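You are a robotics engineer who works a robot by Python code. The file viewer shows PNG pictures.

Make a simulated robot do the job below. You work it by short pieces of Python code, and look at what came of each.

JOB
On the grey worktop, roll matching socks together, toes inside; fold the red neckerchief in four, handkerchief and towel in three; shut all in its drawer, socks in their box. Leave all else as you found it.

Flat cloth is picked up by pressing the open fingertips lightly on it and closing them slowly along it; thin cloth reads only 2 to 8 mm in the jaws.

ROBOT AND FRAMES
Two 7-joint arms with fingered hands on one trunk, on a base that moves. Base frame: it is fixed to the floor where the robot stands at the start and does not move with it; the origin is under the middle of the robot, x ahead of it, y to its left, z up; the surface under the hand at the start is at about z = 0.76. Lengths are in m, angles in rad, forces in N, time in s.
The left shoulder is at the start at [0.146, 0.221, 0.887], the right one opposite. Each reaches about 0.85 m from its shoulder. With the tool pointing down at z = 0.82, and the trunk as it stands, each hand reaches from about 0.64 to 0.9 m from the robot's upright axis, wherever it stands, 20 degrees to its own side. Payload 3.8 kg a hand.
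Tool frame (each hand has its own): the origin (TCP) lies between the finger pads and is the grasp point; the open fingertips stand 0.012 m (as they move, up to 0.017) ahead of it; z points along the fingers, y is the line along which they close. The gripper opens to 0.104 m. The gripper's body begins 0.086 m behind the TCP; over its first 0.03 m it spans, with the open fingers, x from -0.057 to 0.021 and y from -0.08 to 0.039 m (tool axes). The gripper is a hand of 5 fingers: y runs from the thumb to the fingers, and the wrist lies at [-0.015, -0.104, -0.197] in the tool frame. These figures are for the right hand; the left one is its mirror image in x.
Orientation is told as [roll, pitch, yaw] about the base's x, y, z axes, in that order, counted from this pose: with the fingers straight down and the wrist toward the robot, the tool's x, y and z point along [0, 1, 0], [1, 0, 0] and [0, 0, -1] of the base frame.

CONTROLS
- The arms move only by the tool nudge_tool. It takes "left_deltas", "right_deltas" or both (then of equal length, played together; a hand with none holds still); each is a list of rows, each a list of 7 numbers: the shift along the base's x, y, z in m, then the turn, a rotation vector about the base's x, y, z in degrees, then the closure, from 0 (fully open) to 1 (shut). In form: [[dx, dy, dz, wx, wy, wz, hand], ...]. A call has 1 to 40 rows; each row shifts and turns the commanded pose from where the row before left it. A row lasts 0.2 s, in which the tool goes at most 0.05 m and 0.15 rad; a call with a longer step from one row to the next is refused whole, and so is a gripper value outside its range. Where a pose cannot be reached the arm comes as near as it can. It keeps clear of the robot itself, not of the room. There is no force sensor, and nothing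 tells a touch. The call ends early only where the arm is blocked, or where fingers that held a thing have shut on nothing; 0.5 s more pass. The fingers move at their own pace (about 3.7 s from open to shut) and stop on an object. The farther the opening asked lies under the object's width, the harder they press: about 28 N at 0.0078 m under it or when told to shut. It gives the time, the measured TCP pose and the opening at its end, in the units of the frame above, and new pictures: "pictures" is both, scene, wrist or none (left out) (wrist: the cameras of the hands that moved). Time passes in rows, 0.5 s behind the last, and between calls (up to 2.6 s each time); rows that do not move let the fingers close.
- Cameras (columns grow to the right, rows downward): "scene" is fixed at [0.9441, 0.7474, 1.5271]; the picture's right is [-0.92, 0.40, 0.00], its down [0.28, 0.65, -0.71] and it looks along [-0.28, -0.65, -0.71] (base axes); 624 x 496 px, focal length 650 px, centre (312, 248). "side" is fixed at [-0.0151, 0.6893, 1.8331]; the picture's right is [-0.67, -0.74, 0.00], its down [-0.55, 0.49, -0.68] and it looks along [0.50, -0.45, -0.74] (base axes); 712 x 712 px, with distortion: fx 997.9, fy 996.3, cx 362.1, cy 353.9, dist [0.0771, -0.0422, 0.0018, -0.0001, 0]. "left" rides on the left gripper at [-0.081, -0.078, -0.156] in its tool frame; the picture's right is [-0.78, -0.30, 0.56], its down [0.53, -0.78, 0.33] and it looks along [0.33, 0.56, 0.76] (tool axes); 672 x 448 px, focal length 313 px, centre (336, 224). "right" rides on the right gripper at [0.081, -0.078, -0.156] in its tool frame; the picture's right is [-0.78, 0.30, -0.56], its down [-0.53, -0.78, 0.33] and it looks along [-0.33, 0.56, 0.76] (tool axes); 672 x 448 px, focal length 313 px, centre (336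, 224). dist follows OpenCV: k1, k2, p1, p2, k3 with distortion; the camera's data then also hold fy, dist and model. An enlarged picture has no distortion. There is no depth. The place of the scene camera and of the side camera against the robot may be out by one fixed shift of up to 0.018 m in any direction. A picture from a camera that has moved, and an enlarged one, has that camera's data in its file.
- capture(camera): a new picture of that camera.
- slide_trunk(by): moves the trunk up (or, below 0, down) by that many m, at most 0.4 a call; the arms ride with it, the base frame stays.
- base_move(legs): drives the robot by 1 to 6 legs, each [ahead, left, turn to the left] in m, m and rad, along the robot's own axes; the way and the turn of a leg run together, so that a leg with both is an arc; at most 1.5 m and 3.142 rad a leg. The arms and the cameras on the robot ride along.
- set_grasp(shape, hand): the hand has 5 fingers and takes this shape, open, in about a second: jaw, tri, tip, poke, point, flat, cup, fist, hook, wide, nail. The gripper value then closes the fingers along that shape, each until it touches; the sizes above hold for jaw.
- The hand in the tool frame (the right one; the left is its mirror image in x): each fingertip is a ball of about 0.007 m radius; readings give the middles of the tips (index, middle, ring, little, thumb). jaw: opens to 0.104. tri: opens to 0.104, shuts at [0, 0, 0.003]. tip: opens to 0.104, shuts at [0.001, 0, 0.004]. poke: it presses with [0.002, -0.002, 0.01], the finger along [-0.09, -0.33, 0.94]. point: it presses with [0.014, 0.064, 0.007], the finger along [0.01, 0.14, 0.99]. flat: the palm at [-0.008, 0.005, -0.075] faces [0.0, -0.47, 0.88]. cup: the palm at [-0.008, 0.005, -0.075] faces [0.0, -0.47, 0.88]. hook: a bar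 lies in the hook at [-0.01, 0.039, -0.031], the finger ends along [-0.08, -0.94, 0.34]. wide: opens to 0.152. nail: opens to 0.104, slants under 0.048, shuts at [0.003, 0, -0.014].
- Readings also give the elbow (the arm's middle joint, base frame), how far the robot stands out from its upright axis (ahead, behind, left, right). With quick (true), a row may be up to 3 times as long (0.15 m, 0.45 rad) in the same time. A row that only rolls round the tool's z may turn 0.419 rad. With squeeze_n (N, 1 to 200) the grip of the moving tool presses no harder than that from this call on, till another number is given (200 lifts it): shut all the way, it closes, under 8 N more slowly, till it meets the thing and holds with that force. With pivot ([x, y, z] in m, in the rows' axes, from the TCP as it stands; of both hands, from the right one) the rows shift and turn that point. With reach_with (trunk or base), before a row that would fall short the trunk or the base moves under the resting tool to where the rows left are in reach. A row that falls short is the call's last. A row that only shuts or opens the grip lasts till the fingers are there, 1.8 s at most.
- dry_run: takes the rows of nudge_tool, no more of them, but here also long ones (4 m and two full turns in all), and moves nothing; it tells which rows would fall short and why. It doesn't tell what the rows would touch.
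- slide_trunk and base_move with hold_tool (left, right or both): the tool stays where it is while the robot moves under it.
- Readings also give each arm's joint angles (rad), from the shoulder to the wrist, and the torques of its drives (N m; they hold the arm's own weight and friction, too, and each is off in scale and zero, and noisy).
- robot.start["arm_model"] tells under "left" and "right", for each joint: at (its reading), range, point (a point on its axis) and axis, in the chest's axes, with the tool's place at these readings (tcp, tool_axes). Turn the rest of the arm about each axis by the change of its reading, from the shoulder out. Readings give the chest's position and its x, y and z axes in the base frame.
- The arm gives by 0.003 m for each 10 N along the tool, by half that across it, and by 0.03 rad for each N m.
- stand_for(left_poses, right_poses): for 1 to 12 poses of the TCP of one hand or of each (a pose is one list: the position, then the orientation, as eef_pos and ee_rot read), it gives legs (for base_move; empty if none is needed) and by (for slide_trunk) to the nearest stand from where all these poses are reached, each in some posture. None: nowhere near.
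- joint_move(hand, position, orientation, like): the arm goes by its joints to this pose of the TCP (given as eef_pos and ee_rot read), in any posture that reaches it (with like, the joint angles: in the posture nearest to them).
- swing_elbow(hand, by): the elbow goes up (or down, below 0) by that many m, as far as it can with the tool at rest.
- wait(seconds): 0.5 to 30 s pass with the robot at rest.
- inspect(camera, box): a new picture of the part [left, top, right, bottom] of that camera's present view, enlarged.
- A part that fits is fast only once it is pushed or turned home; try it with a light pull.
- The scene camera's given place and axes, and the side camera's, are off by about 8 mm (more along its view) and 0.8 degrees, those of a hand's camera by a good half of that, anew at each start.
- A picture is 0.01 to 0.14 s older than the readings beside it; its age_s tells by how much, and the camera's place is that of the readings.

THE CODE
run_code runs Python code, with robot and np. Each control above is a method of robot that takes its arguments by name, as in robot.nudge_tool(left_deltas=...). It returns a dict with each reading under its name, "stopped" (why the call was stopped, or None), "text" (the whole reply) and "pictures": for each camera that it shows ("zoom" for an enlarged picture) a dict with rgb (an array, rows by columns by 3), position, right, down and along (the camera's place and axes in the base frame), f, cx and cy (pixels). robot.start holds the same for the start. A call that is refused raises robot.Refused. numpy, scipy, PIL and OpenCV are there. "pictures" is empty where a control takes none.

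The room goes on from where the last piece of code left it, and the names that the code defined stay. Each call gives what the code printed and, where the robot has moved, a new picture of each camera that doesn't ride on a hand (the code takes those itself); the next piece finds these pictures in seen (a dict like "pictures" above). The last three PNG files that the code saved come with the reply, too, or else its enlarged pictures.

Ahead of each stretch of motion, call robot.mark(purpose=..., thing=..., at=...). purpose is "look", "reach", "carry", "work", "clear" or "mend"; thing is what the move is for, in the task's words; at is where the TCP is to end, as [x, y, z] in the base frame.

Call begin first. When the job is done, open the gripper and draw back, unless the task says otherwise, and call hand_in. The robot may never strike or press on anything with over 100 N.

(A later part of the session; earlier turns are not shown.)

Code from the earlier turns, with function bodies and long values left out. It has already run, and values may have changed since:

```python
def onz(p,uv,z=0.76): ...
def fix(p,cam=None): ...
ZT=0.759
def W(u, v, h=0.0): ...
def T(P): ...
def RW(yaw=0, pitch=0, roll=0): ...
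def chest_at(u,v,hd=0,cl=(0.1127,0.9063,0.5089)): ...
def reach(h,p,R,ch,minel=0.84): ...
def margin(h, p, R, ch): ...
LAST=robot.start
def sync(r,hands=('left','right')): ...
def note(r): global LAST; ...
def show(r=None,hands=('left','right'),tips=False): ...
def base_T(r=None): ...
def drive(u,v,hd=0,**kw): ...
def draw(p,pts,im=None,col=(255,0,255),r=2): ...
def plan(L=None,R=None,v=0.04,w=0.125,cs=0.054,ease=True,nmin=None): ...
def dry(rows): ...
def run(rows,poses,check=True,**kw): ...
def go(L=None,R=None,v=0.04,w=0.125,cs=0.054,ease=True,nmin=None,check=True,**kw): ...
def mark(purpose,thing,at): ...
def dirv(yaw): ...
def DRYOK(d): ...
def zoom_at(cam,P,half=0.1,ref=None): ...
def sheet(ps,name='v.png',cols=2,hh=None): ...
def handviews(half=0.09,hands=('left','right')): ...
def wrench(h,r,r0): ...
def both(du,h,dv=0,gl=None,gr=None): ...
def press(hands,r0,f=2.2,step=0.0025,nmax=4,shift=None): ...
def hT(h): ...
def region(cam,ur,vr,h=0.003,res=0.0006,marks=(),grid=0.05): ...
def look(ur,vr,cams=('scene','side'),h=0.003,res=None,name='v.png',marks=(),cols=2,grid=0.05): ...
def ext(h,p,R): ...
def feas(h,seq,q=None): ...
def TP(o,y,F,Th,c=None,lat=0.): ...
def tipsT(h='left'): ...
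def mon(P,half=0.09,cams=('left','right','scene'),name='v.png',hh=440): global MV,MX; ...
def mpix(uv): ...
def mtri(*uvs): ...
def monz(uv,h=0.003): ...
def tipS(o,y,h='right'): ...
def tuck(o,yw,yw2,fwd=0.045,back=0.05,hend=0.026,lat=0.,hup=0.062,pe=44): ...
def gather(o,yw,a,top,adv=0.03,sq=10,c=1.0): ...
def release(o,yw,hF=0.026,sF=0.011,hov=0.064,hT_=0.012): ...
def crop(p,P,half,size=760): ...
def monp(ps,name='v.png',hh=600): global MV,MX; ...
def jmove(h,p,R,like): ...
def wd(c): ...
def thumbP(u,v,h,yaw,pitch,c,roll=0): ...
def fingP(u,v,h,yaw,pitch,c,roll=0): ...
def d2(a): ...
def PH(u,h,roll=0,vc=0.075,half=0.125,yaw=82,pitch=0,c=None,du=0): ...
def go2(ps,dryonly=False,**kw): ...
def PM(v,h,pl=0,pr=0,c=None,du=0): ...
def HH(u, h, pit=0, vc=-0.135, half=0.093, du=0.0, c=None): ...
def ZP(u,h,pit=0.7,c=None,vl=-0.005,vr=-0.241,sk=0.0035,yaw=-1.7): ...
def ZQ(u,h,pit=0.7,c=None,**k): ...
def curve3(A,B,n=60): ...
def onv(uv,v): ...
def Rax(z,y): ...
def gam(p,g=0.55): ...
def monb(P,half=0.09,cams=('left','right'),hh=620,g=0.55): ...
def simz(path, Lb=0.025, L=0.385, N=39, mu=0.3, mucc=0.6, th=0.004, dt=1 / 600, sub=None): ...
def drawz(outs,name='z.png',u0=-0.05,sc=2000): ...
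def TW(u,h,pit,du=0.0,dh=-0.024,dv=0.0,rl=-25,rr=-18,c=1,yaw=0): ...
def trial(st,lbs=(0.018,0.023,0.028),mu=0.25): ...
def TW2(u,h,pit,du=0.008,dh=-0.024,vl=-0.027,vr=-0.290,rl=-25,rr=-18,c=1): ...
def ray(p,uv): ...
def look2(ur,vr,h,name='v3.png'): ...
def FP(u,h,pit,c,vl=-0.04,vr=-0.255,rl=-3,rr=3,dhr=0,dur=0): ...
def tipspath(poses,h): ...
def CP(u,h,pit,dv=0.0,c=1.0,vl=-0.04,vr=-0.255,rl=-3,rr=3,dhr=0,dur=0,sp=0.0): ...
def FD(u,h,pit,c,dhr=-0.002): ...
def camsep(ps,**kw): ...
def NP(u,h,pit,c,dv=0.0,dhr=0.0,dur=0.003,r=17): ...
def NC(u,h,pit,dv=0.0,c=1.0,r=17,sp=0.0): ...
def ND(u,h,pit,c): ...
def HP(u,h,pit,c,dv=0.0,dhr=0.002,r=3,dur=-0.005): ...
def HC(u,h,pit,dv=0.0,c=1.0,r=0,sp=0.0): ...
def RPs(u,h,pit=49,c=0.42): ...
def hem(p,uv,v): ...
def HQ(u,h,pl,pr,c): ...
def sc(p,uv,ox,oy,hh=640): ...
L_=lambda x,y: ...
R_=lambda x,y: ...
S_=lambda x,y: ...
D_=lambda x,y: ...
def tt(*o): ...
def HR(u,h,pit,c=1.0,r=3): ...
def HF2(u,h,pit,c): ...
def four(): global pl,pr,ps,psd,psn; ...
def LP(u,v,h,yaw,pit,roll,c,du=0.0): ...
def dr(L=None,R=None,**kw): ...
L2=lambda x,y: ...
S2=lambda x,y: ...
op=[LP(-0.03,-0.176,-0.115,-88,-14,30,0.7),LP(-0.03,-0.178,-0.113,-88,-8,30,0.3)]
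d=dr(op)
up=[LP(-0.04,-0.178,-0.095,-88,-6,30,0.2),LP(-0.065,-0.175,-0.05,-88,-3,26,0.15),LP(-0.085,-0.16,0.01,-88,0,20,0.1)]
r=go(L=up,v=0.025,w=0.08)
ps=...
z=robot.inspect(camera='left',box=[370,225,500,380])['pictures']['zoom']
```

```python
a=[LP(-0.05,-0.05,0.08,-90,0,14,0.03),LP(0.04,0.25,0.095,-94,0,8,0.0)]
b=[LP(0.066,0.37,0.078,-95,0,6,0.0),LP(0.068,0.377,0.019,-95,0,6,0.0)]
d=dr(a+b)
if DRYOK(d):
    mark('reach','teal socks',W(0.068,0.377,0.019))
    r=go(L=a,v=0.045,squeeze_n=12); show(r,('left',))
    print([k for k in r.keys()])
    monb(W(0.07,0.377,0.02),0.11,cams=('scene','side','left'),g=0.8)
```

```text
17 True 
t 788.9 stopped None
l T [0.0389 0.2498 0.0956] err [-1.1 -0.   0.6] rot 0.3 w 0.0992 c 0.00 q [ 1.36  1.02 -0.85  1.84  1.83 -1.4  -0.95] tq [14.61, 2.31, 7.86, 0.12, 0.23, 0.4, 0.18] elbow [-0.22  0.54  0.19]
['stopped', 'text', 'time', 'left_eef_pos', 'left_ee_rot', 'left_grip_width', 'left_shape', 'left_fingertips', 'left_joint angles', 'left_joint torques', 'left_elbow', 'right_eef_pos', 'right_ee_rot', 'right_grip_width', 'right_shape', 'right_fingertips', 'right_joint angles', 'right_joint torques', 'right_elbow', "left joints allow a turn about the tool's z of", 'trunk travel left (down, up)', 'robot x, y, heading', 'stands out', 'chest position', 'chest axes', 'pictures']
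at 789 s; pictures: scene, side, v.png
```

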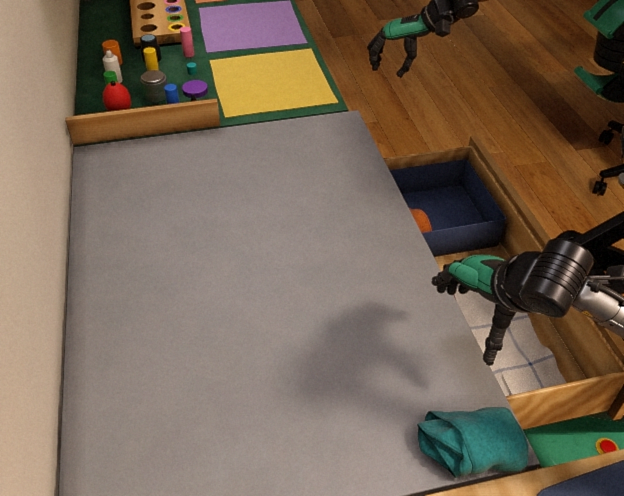

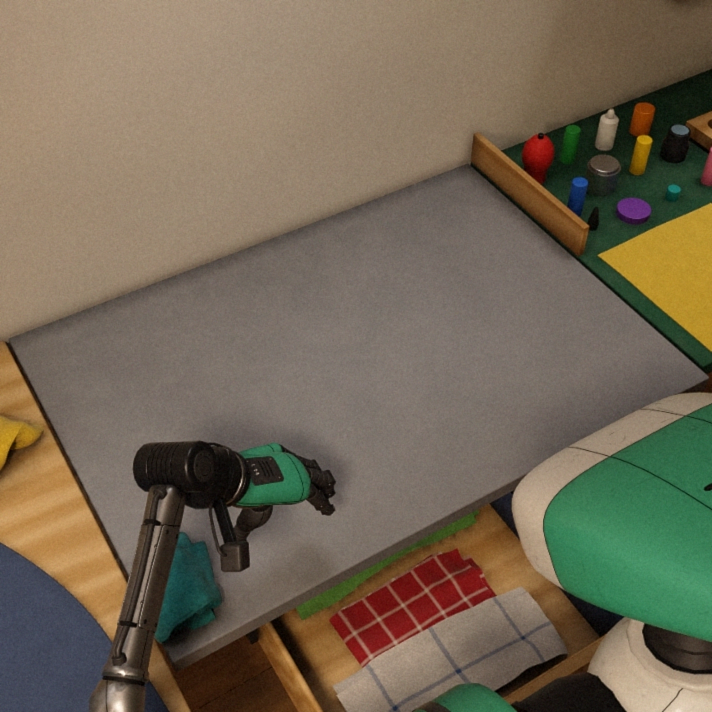

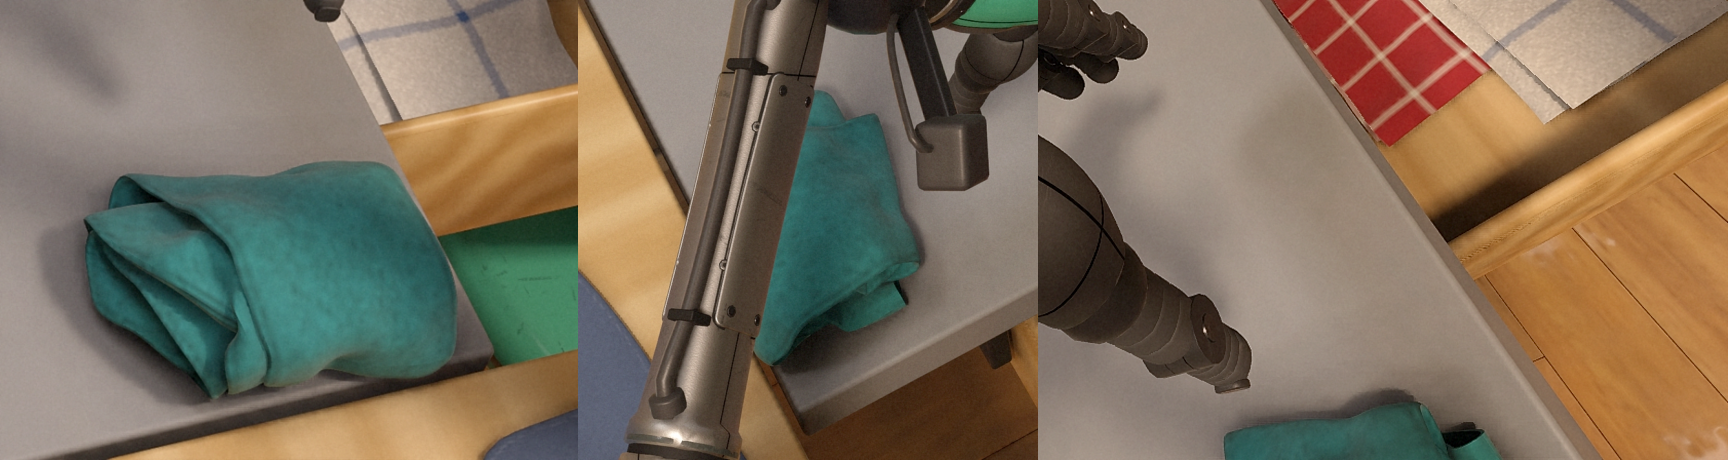

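```python
r=go(L=b,v=0.035); show(r,('left',))
if r['stopped'] is None:
    r=go(L=[LP(0.068,0.375,0.0185,-95,0,6,0.72)],squeeze_n=9); show(r,('left',))
monb(W(0.07,0.377,0.025),0.1,cams=('scene','side','left'),g=0.8)
```

```text
t 790.8 stopped None
l T [0.0673 0.3762 0.0191] err [-0.9 -0.7  0.1] rot 0.2 w 0.0992 c 0.00 q [ 1.22  1.1  -0.83  1.51  1.9  -1.46 -1.4 ] tq [14.32, 5.45, 8.1, 0.2, 0.44, 0.2, 0.08] elbow [-0.25  0.55  0.19]
t 796.4 stopped None
l T [0.0673 0.3755 0.0201] err [-0.6  0.6  1.6] rot 0.2 w 0.0262 c 0.72 q [ 1.22  1.1  -0.83  1.52  1.89 -1.46 -1.4 ] tq [14.31, 5.23, 7.98, 0.41, 0.37, 0.09, 0.08] elbow [-0.25  0.55  0.19]
at 797 s; pictures: scene, side, v.png
```

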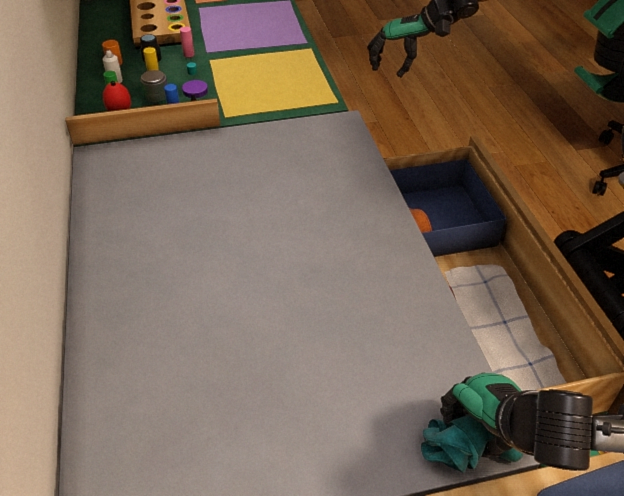

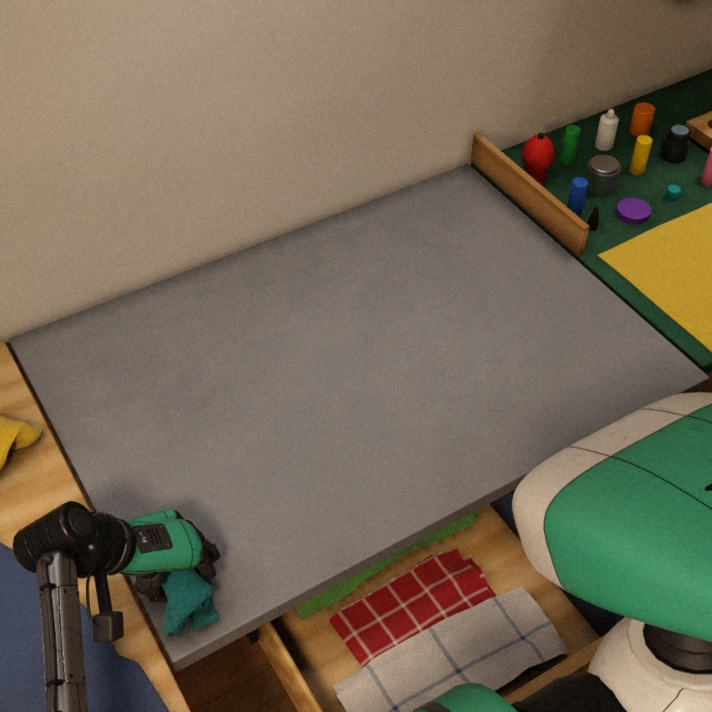

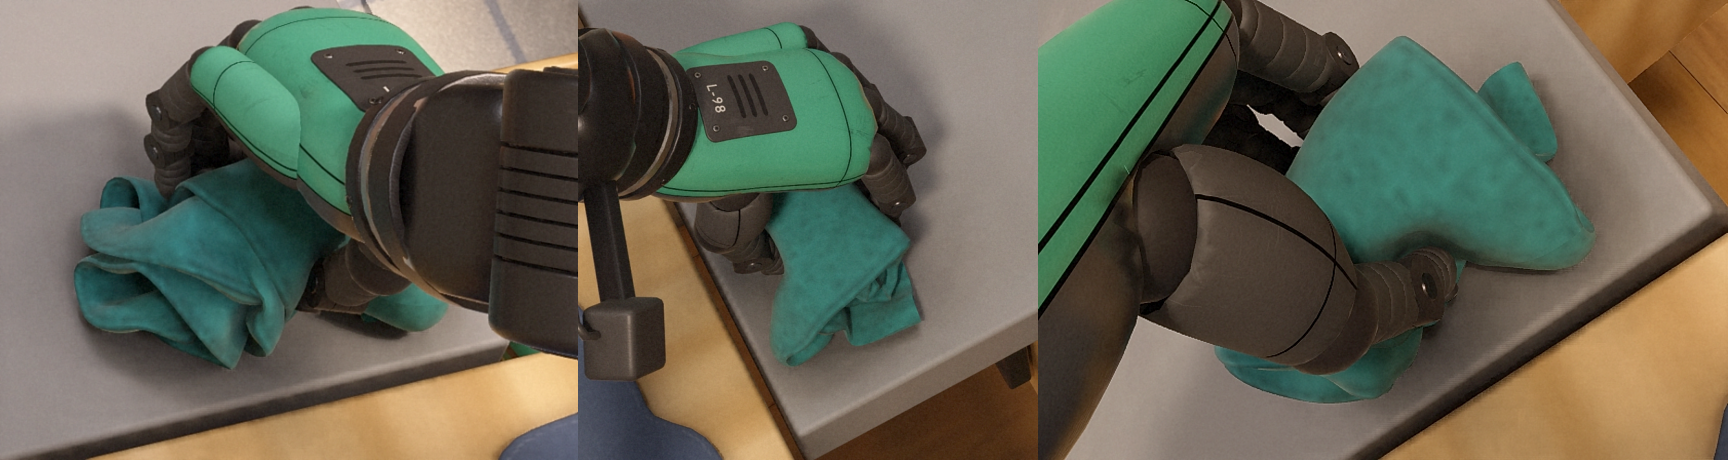

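```python
mark('carry','teal socks',W(-0.145,-0.185,-0.118))
r=go(L=[LP(0.07,0.37,0.05,-95,0,6,0.76),LP(0.07,0.32,0.105,-95,0,6,0.76)],v=0.022)
show(r,('left',))
monb(W(0.07,0.32,0.075),0.11,cams=('scene','side','left'),g=0.8)
```

```text
t 798.4 stopped None
l T [0.0698 0.3201 0.1067] err [-0.2  0.2  1.7] rot 0.2 w 0.0239 c 0.76 q [ 1.42  1.02 -0.84  1.6   1.89 -1.56 -1.15] tq [14.57, 3.63, 8.33, 0.39, 0.49, 0.46, 0.09] elbow [-0.22  0.54  0.2 ]
at 799 s; pictures: scene, side, v.png
```

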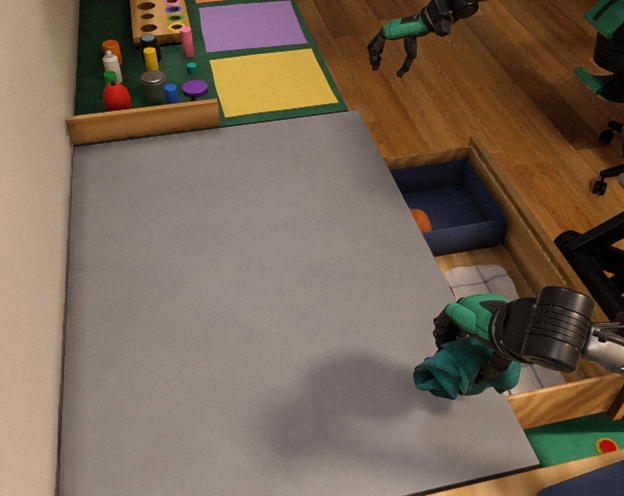

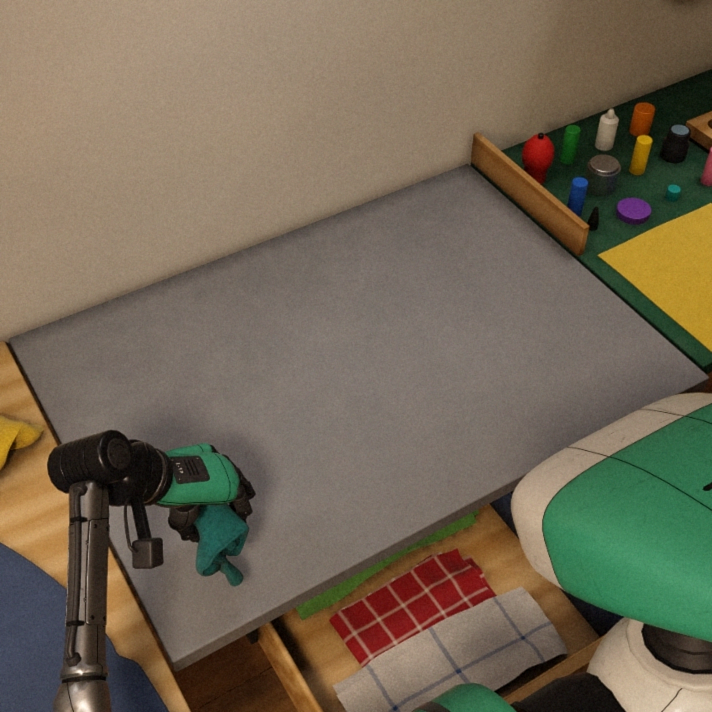

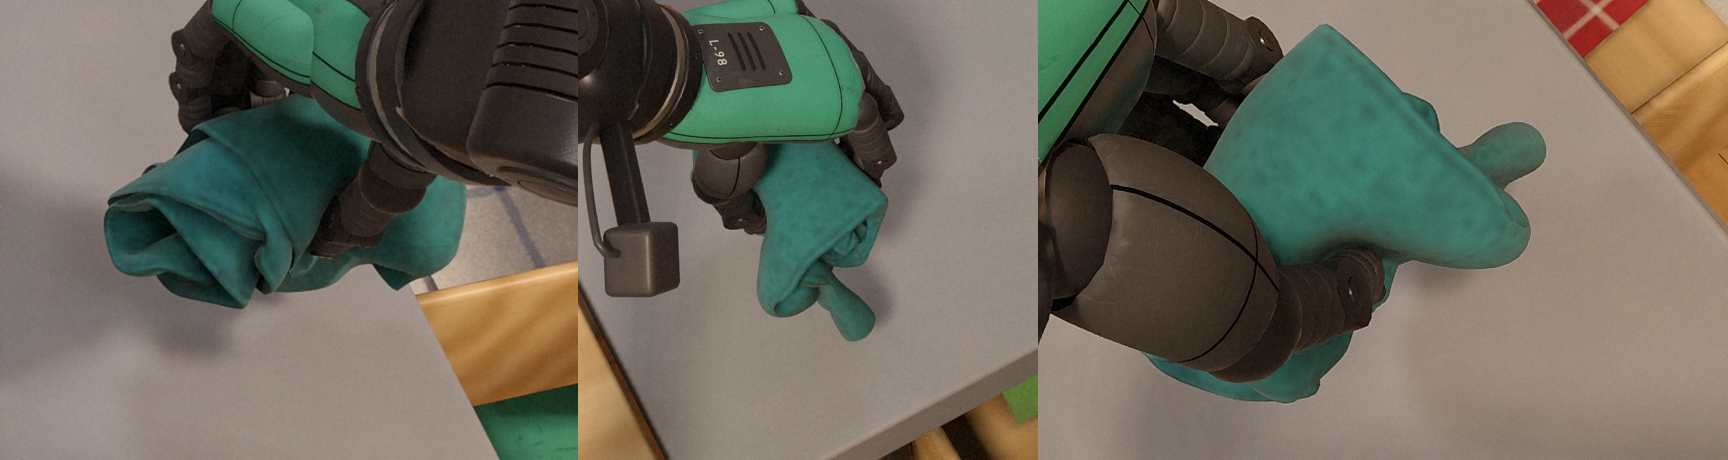

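```python
print('flap tip',mtri((858,338),(1541,148)))
print('near +v corner',mtri((778,316),(1528,235),(445,270)))
print('near top',mtri((885,197),(1327,27)))
print('far end',mtri((243,307),(1290,400)))
cy=[LP(0.02,0.12,0.115,-93,0,6,0.76),LP(-0.09,-0.12,0.09,-93,0,6,0.76),LP(-0.14,-0.215,0.02,-95,0,6,0.76)]
dn=[LP(-0.143,-0.232,-0.06,-95,0,6,0.76),LP(-0.145,-0.21,-0.095,-97,-3,6,0.76),LP(-0.146,-0.188,-0.119,-100,-8,6,0.76)]
d=dr(cy+dn,v=0.04)
if DRYOK(d):
    r=go(L=cy,v=0.04)
    show(r,('left',))
    ps=[robot.capture(camera='left')['pictures']['left'],robot.inspect(camera='scene',box=[360,90,560,300])['pictures']['zoom']]
    sheet([gam(ps[0],0.5),gam(ps[1],0.6)],'s.png',2,640)
```

```text
flap tip (array([0.0175, 0.3221, 0.0566]), [0.0003, 0.0003])
near +v corner (array([0.0272, 0.3543, 0.089 ]), [0.0009, 0.0021, 0.0021])
near top (array([0.03  , 0.2942, 0.1337]), [0.0018, 0.0018])
far end (array([0.1087, 0.3558, 0.0965]), [0.0021, 0.0021])
20 True 
t 803.3 stopped None
l T [-0.1409 -0.2153  0.0211] err [-0.9 -0.2  1.1] rot 0.1 w 0.0239 c 0.76 q [ 1.7  -0.18 -1.57  1.58  1.23 -0.97  0.12] tq [13.76, -2.0, 9.23, 0.19, -0.28, 0.72, 0.17] elbow [-0.11  0.22  0.21]
at 804 s; pictures: scene, side, s.png
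```

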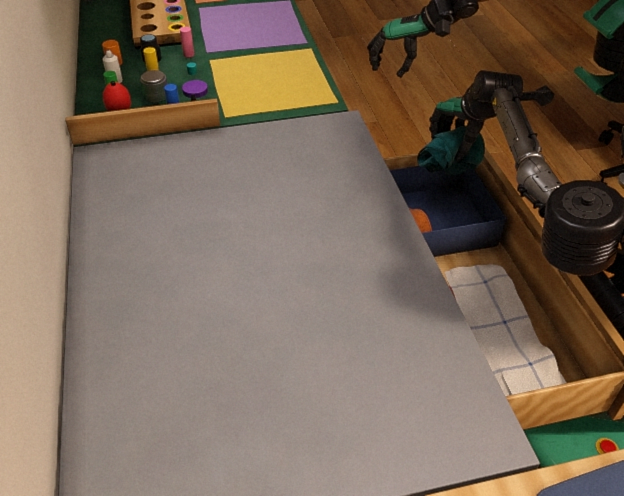

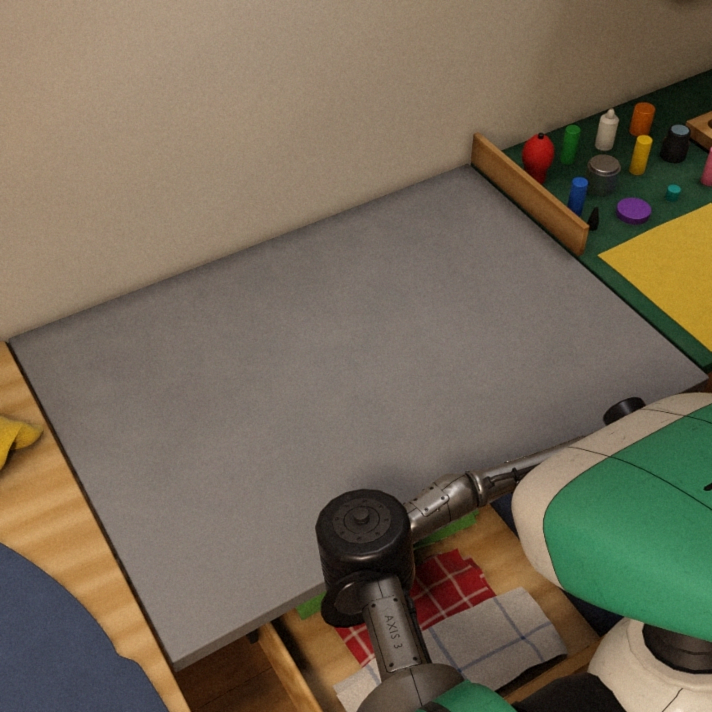

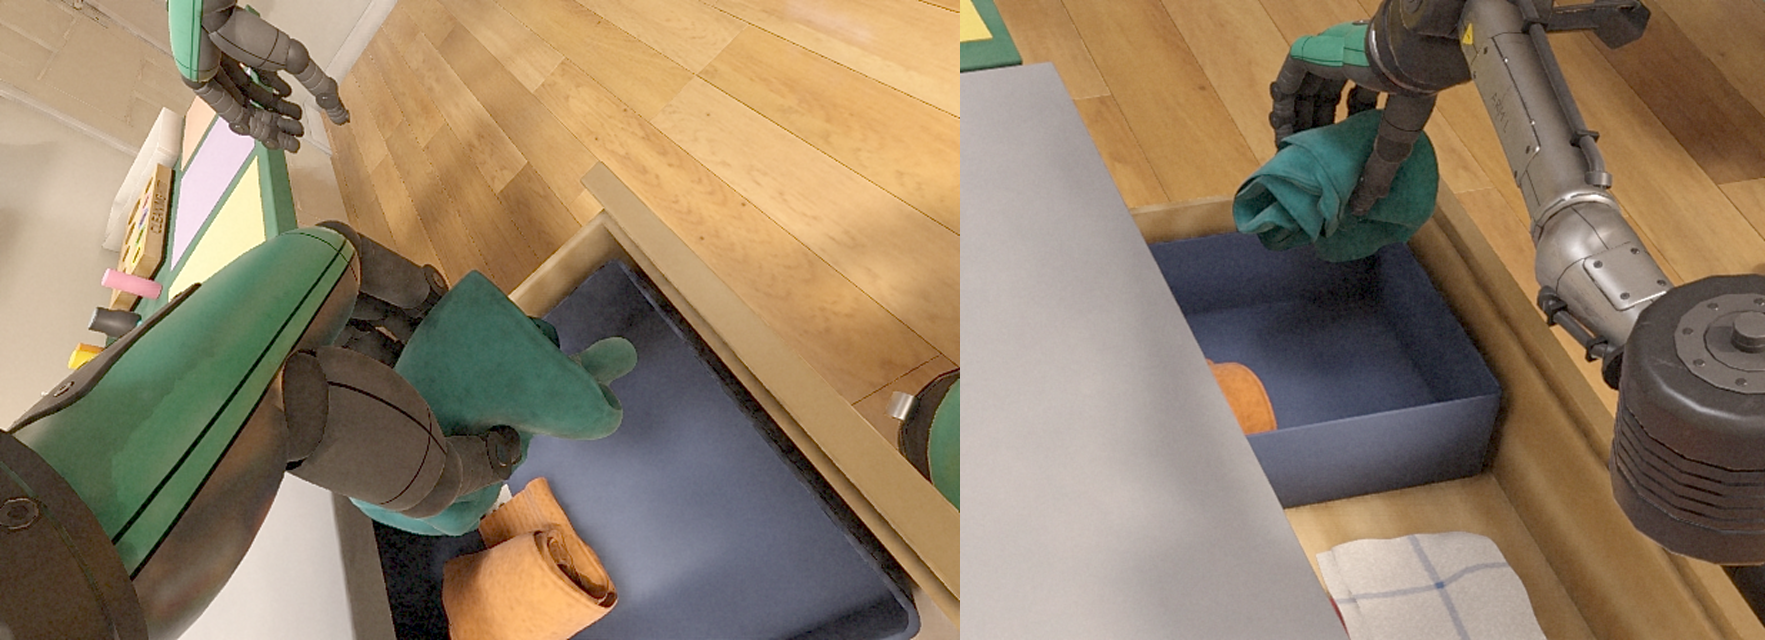

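```python
dn=[LP(-0.141,-0.228,-0.045,-95,0,6,0.76),LP(-0.141,-0.229,-0.083,-95,0,6,0.76),LP(-0.143,-0.208,-0.105,-97,-3,6,0.76),LP(-0.144,-0.19,-0.119,-99,-6,6,0.76)]
d=dr(dn,v=0.022,w=0.08)
if DRYOK(d):
    mark('carry','teal socks',W(-0.144,-0.19,-0.119))
    r=go(L=dn,v=0.022,w=0.08)
    show(r,('left',))
    p1=robot.capture(camera='left')['pictures']['left']
    if r['stopped'] is None:
        mark('clear','teal socks',W(-0.144,-0.19,-0.118))
        r=go(L=[LP(-0.144,-0.19,-0.118,-98,-4,6,0.2)]); show(r,('left',))
    ps=[p1,robot.capture(camera='left')['pictures']['left'],robot.inspect(camera='scene',box=[360,90,560,300])['pictures']['zoom']]
    sheet([gam(p,0.55) for p in ps],'s.png',2,600)
```

```text
9 True 
t 806.2 stopped None
l T [-0.1446 -0.1899 -0.1173] err [-0.6  0.2  1.7] rot 0.2 w 0.027 c 0.76 q [ 1.32 -0.16 -1.61  1.45  0.98 -1.01 -0.13] tq [12.17, -5.67, 6.84, 1.43, -0.04, 0.54, 0.05] elbow [-0.14  0.22  0.11]
t 809.3 stopped None
l T [-0.1446 -0.19   -0.1167] err [-0.6  0.1  1.3] rot 0.2 w 0.0813 c 0.20 q [ 1.3  -0.13 -1.6   1.48  0.96 -0.98 -0.11] tq [12.73, -6.32, 7.29, 1.77, -0.07, 0.67, 0.04] elbow [-0.14  0.23  0.11]
at 810 s; pictures: scene, side, s.png
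```

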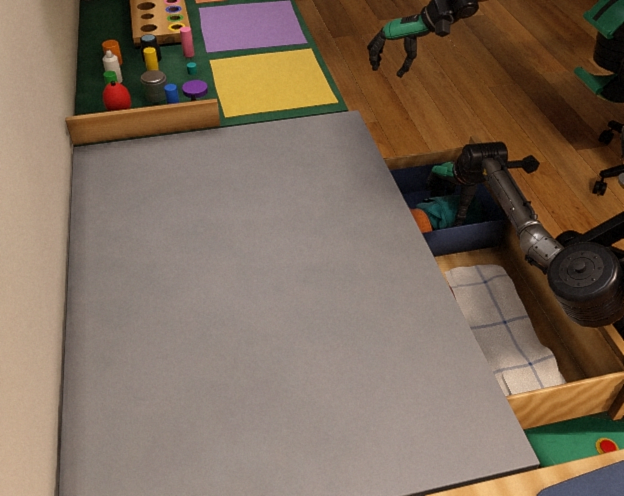

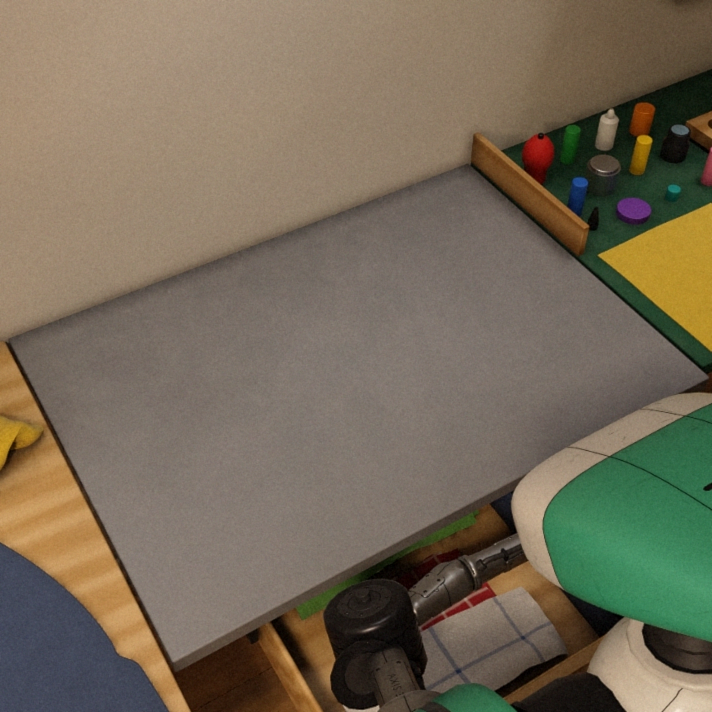

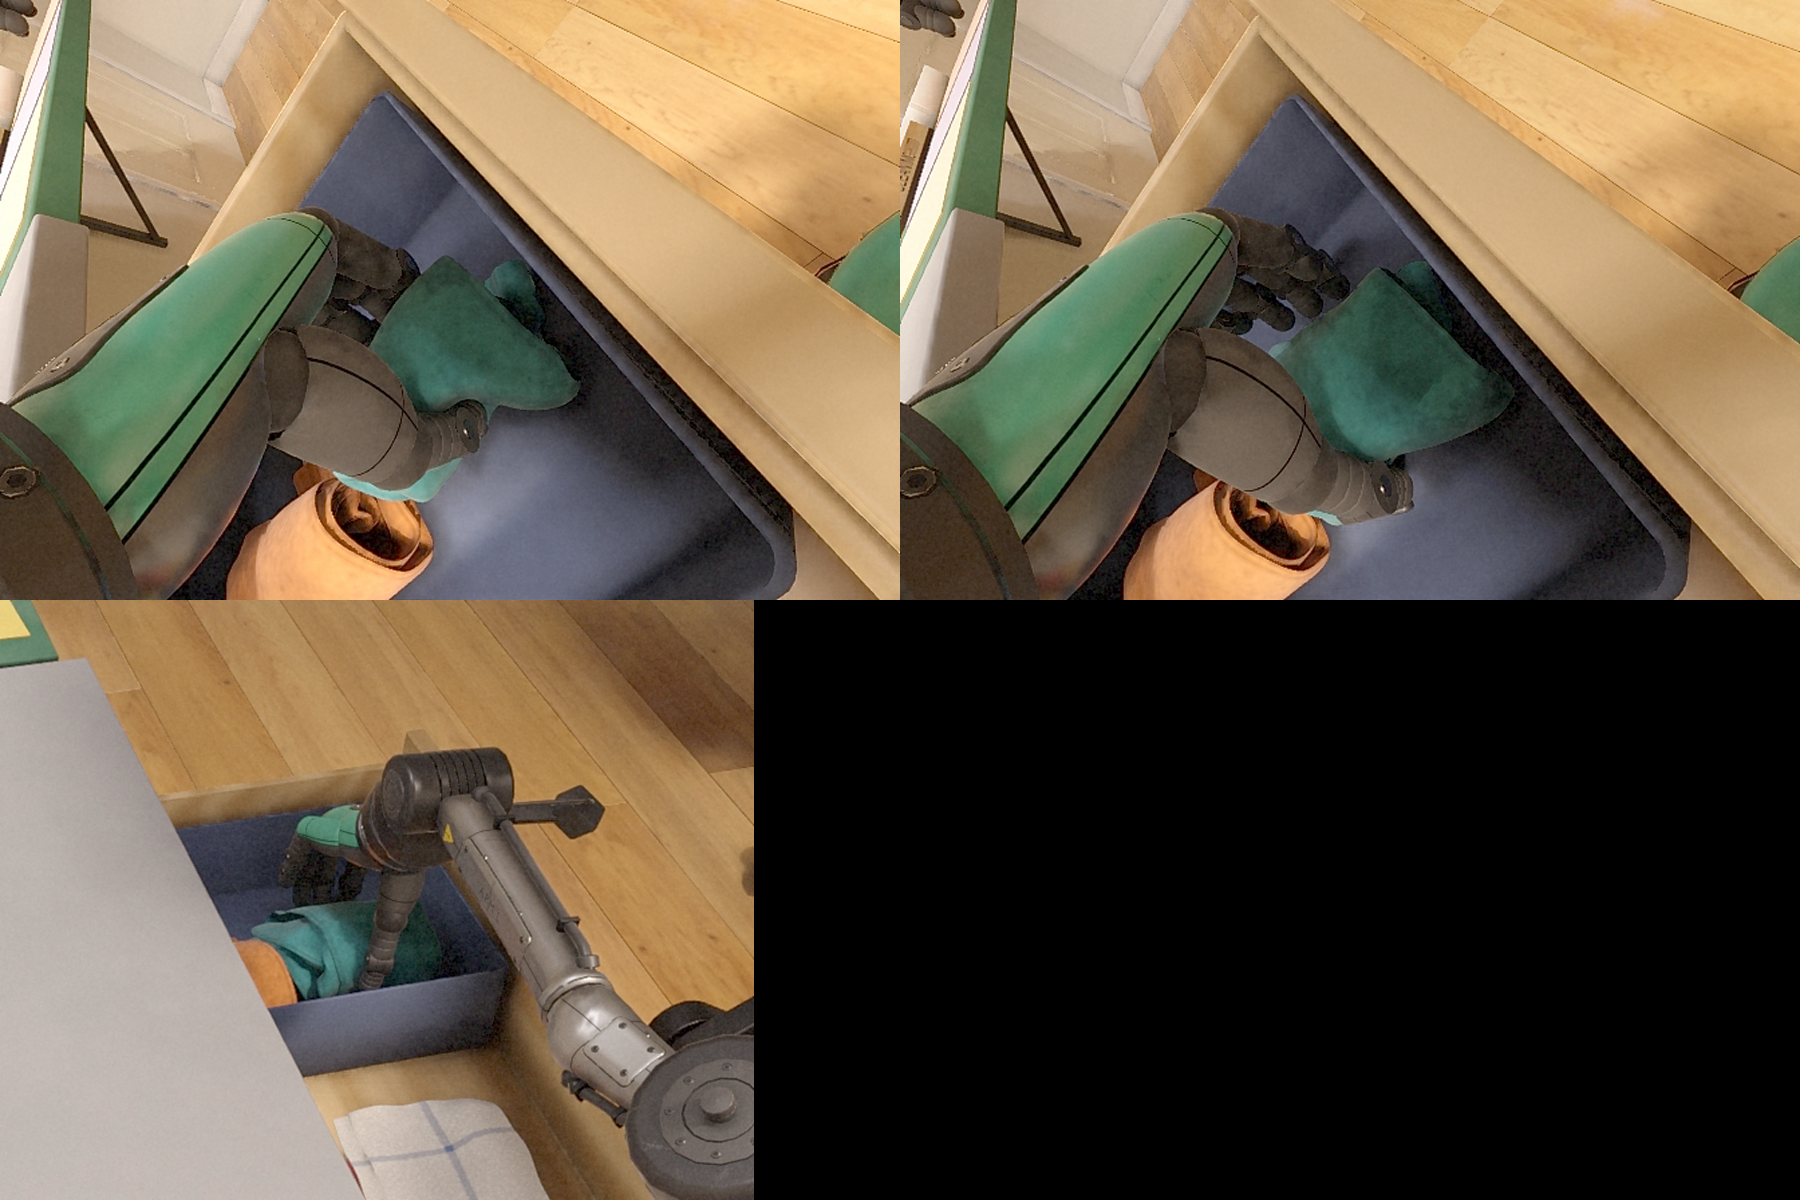

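```python
mark('clear','teal socks',W(-0.15,-0.17,0.04))
r=go(L=[LP(-0.144,-0.19,-0.095,-97,-2,6,0.12),LP(-0.144,-0.188,-0.04,-93,0,6,0.12),LP(-0.135,-0.17,0.03,-82,0,8,0.15)],v=0.028,w=0.1)
show(r,('left',))
ps=[robot.inspect(camera='left',box=[300,130,640,448])['pictures']['zoom'],robot.inspect(camera='scene',box=[380,130,530,280])['pictures']['zoom']]
sheet([gam(p,0.5) for p in ps],'s.png',2,640)
look((-0.22,0.08),(-0.3,-0.07),cams=('left','scene'),h=-0.12,name='o.png',cols=2,grid=0.025)
```

```text
t 811.8 stopped None
l T [-0.1356 -0.1701  0.031 ] err [-0.6  0.1  1. ] rot 0.3 w 0.0874 c 0.15 q [ 1.64 -0.04 -1.52  1.82  0.97 -1.14  0.44] tq [13.48, -2.5, 9.12, 0.06, -0.41, 0.49, 0.13] elbow [-0.1   0.25  0.2 ]
at 812 s; pictures: scene, side, s.png, o.png
```

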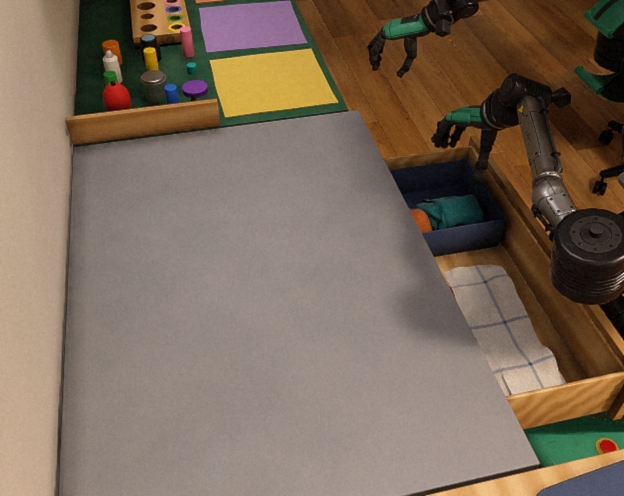

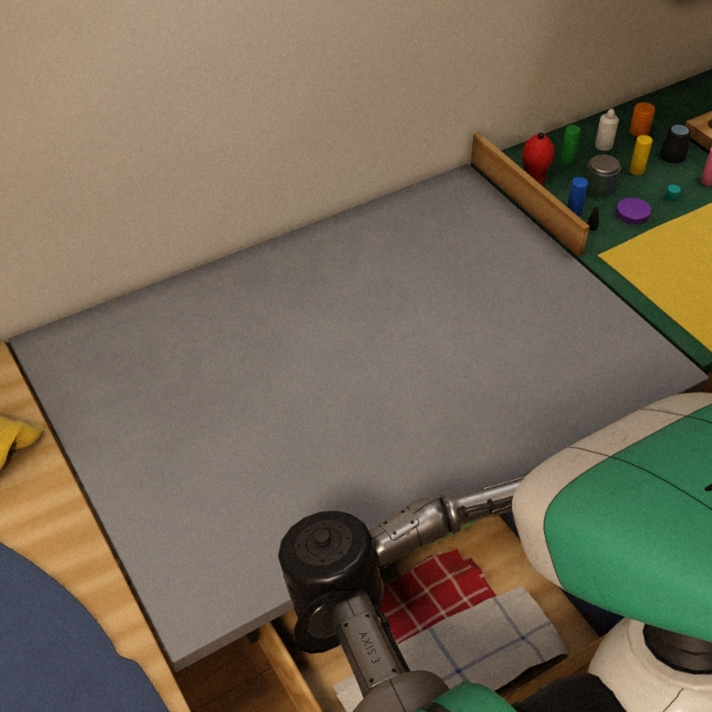

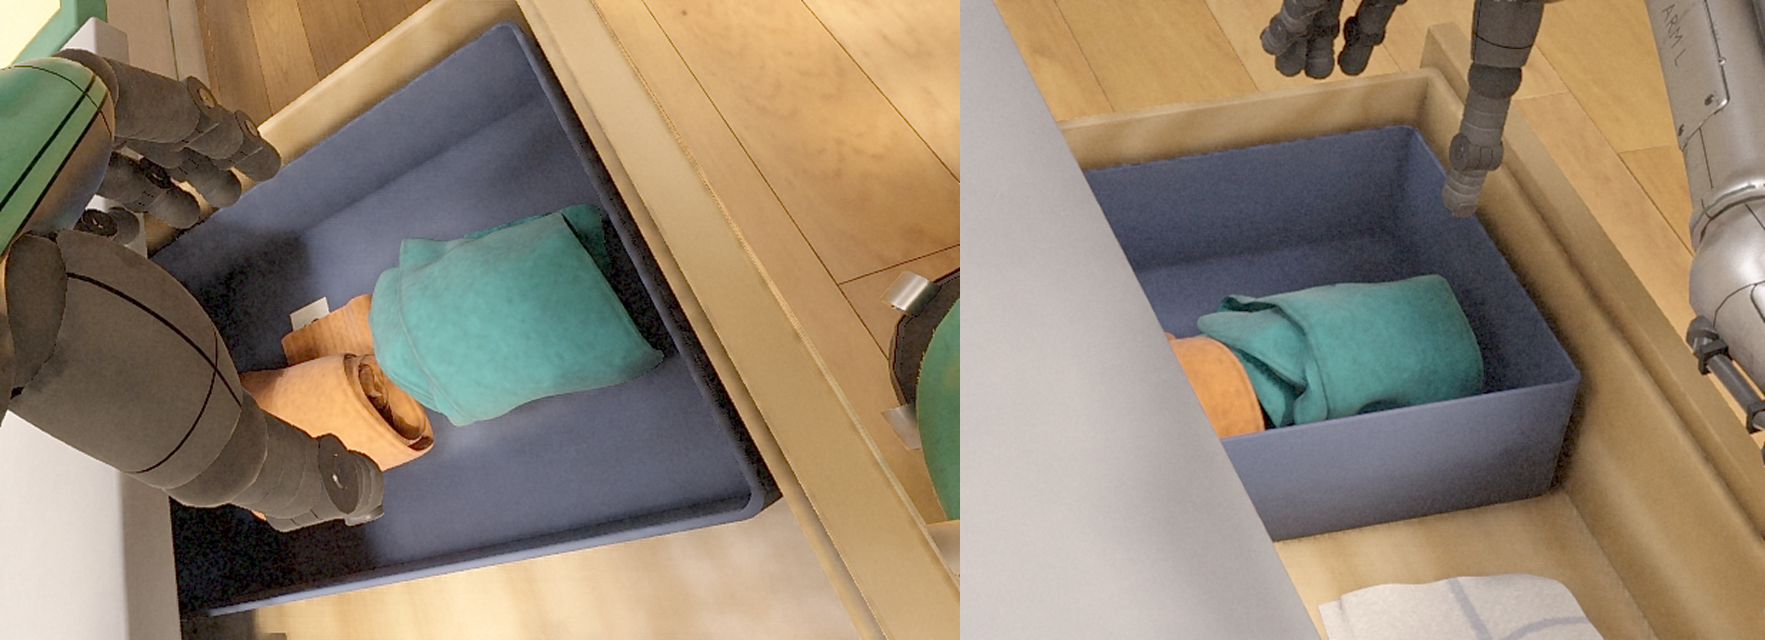

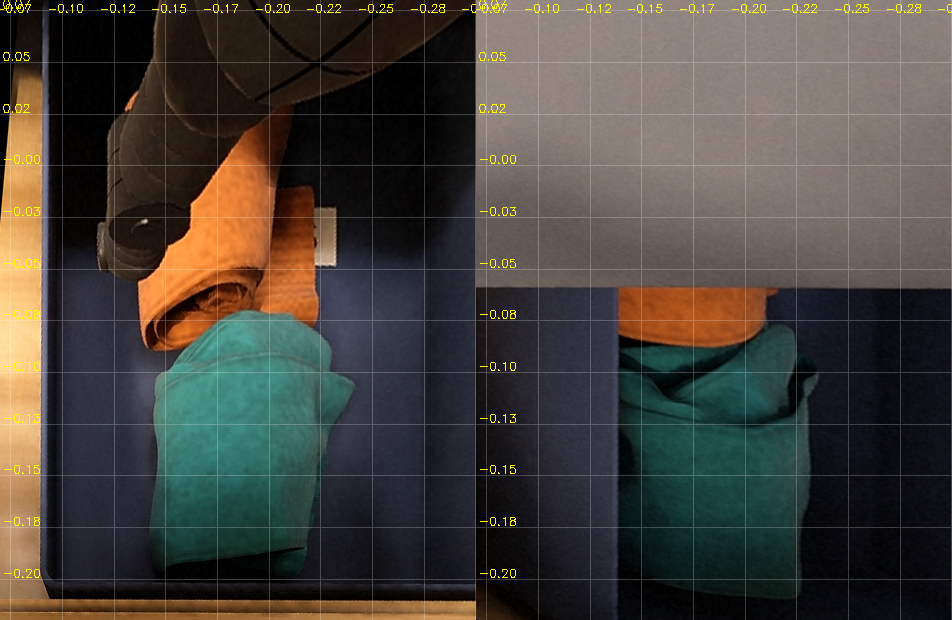

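```python
print(LAST['stands out'])
b0,hd0=base_T(LAST)
for bu,bv in [(-0.72,0.02),(-0.73,0.0),(-0.75,0.0),(-0.72,0.076)]:
    du,dv=bu-b0[0],bv-b0[1]
    def S(u,v,h,yaw,pit,c): return (W(u-du,v-dv,h),RW(yaw,pit,0),c)
    path=[S(-0.33,-0.09,0.0,-35,20,0.5),S(-0.305,-0.02,-0.055,0,33,0.72),S(-0.274,-0.02,-0.102,0,33,0.72),S(-0.026,-0.02,-0.102,0,33,0.72),S(-0.06,-0.02,-0.05,0,33,0.72)]
    print(bu,bv,end=' '); dr(path)
```

```text
[0.44, 0.39, 0.32, 0.66]
-0.72 0.02 25 True 
-0.73 0.0 25 True 
-0.75 0.0 25 True 
-0.72 0.076 25 True
at 812 s; pictures: scene, side
```

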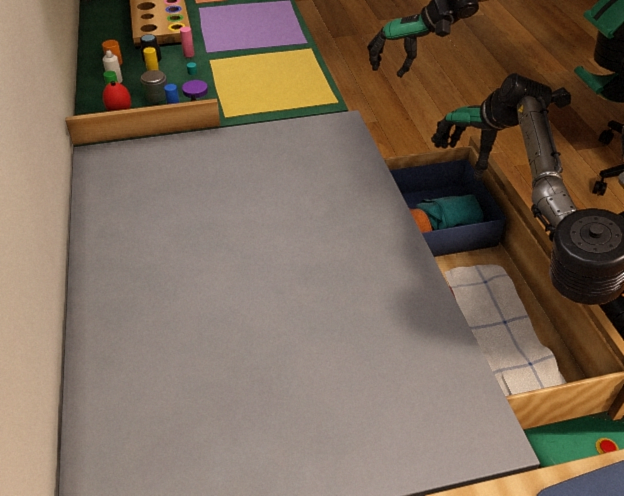

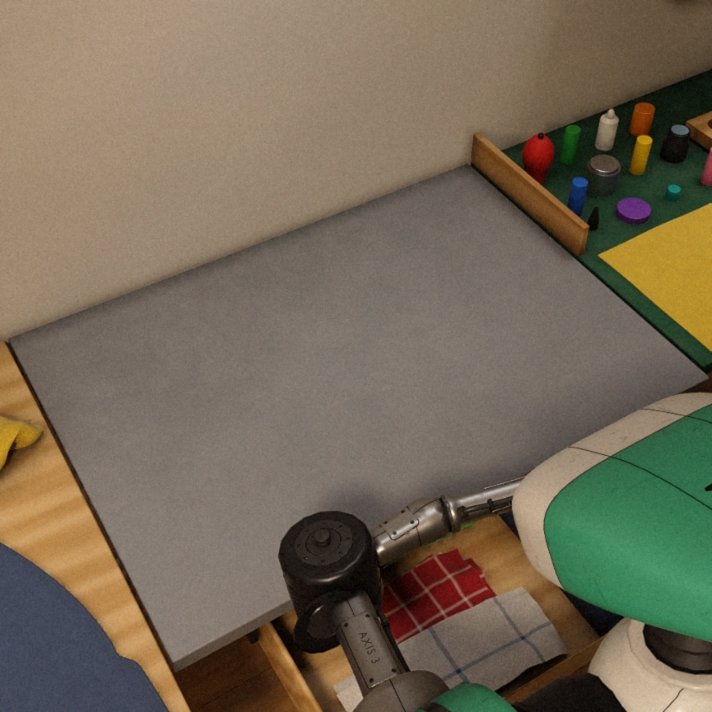

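```python
mark('reach','drawer handle',W(-0.274,-0.02,-0.102))
r=drive(-0.72,0.04,0)
print(base_T(LAST)); 
def S(u,v,h,yaw,pit,c): return (W(u,v,h),RW(yaw,pit,0),c)
a=[S(-0.335,-0.1,0.005,-38,18,0.48),S(-0.312,-0.02,-0.045,0,33,0.72)]
d=dr(a+[S(-0.274,-0.02,-0.102,0,33,0.72),S(-0.024,-0.02,-0.102,0,33,0.72)])
if DRYOK(d):
    r=go(L=a,v=0.04,w=0.13,squeeze_n=25); show(r)
monb(W(-0.274,0.0,-0.09),0.11,cams=('scene','side','left'),g=0.7)
```

```text
leg [-0.244 -0.037  0.   ] base (array([-0.723 ,  0.0424]), np.float64(-0.12053609186789997)) None
(array([-0.723 ,  0.0424]), np.float64(-0.12053609186789997))
22 True 
t 817.2 stopped None
l T [-0.3125 -0.0194 -0.0453] err [-0.4  0.6 -0.3] rot 0.2 w 0.0289 c 0.72 q [ 1.18  0.27 -1.81  2.13 -0.42 -1.92  1.66] tq [11.3, -2.89, 6.07, 2.29, -0.8, -0.16, 0.07] elbow [-0.41  0.31  0.07]
r T [-0.348  -0.5559  0.0306] err [-0.1  0.1  0.4] rot 0.0 w 0.0426 c 0.60 q [ 1.73  2.24 -1.67  2.1   1.04 -0.61  0.69] tq [0.55, 2.7, 7.44, 0.0, -0.43, 0.68, -0.07] elbow [-0.79 -0.43  0.28]
at 817 s; pictures: scene, side, v.png
```

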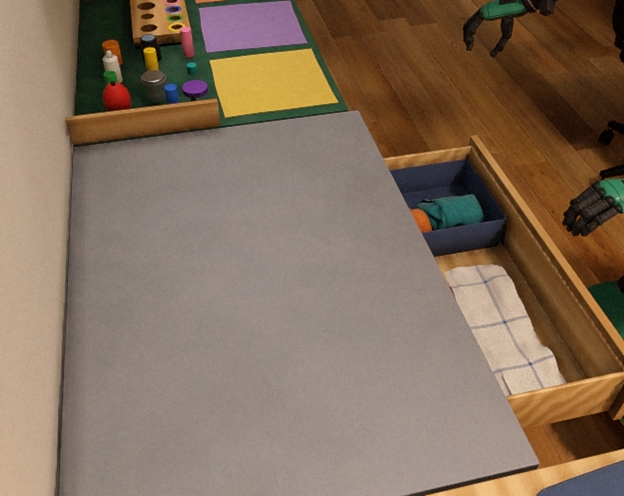

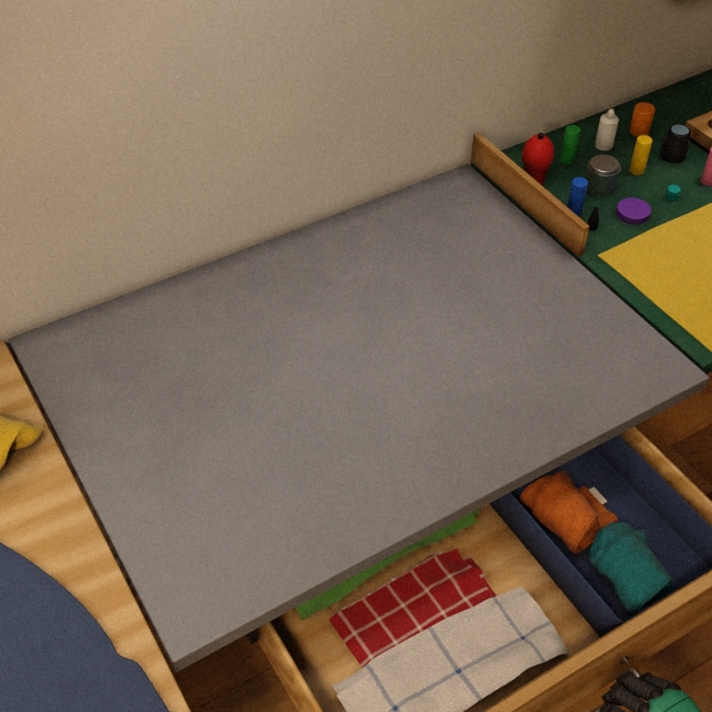

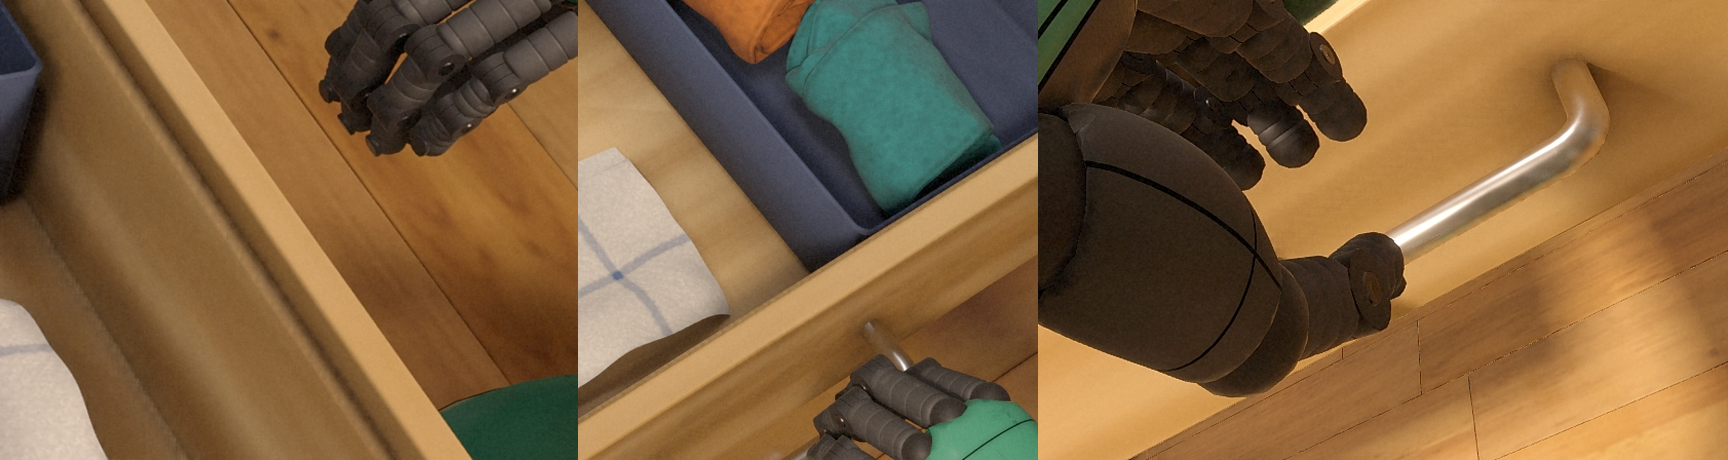

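```python
print('root',mtri((868,325),(1570,66)))
for xy in [(1420,237),(1500,192),(1560,158)]: print(monz(xy,-0.097).round(4),monz(xy,-0.102).round(4))
print('side',monz((905,365),-0.097).round(4),monz((790,457),-0.097).round(4))
ps=[robot.inspect(camera='side',box=[280,400,712,712])['pictures']['zoom'],robot.inspect(camera='side',box=[500,450,690,630])['pictures']['zoom']]
sheet([gam(p,0.6) for p in ps],'s.png',2,900)
```

```text
root (array([-0.2375, -0.0724, -0.0968]), [0.0014, 0.0014])
[-0.2762 -0.0086 -0.097 ] [-0.2693 -0.0053 -0.102 ]
[-0.2767 -0.0386 -0.097 ] [-0.2698 -0.0364 -0.102 ]
[-0.277  -0.0594 -0.097 ] [-0.2701 -0.058  -0.102 ]
side [-0.2635 -0.0724 -0.097 ] [-0.2697  0.0059 -0.097 ]
at 817 s; pictures: s.png
```

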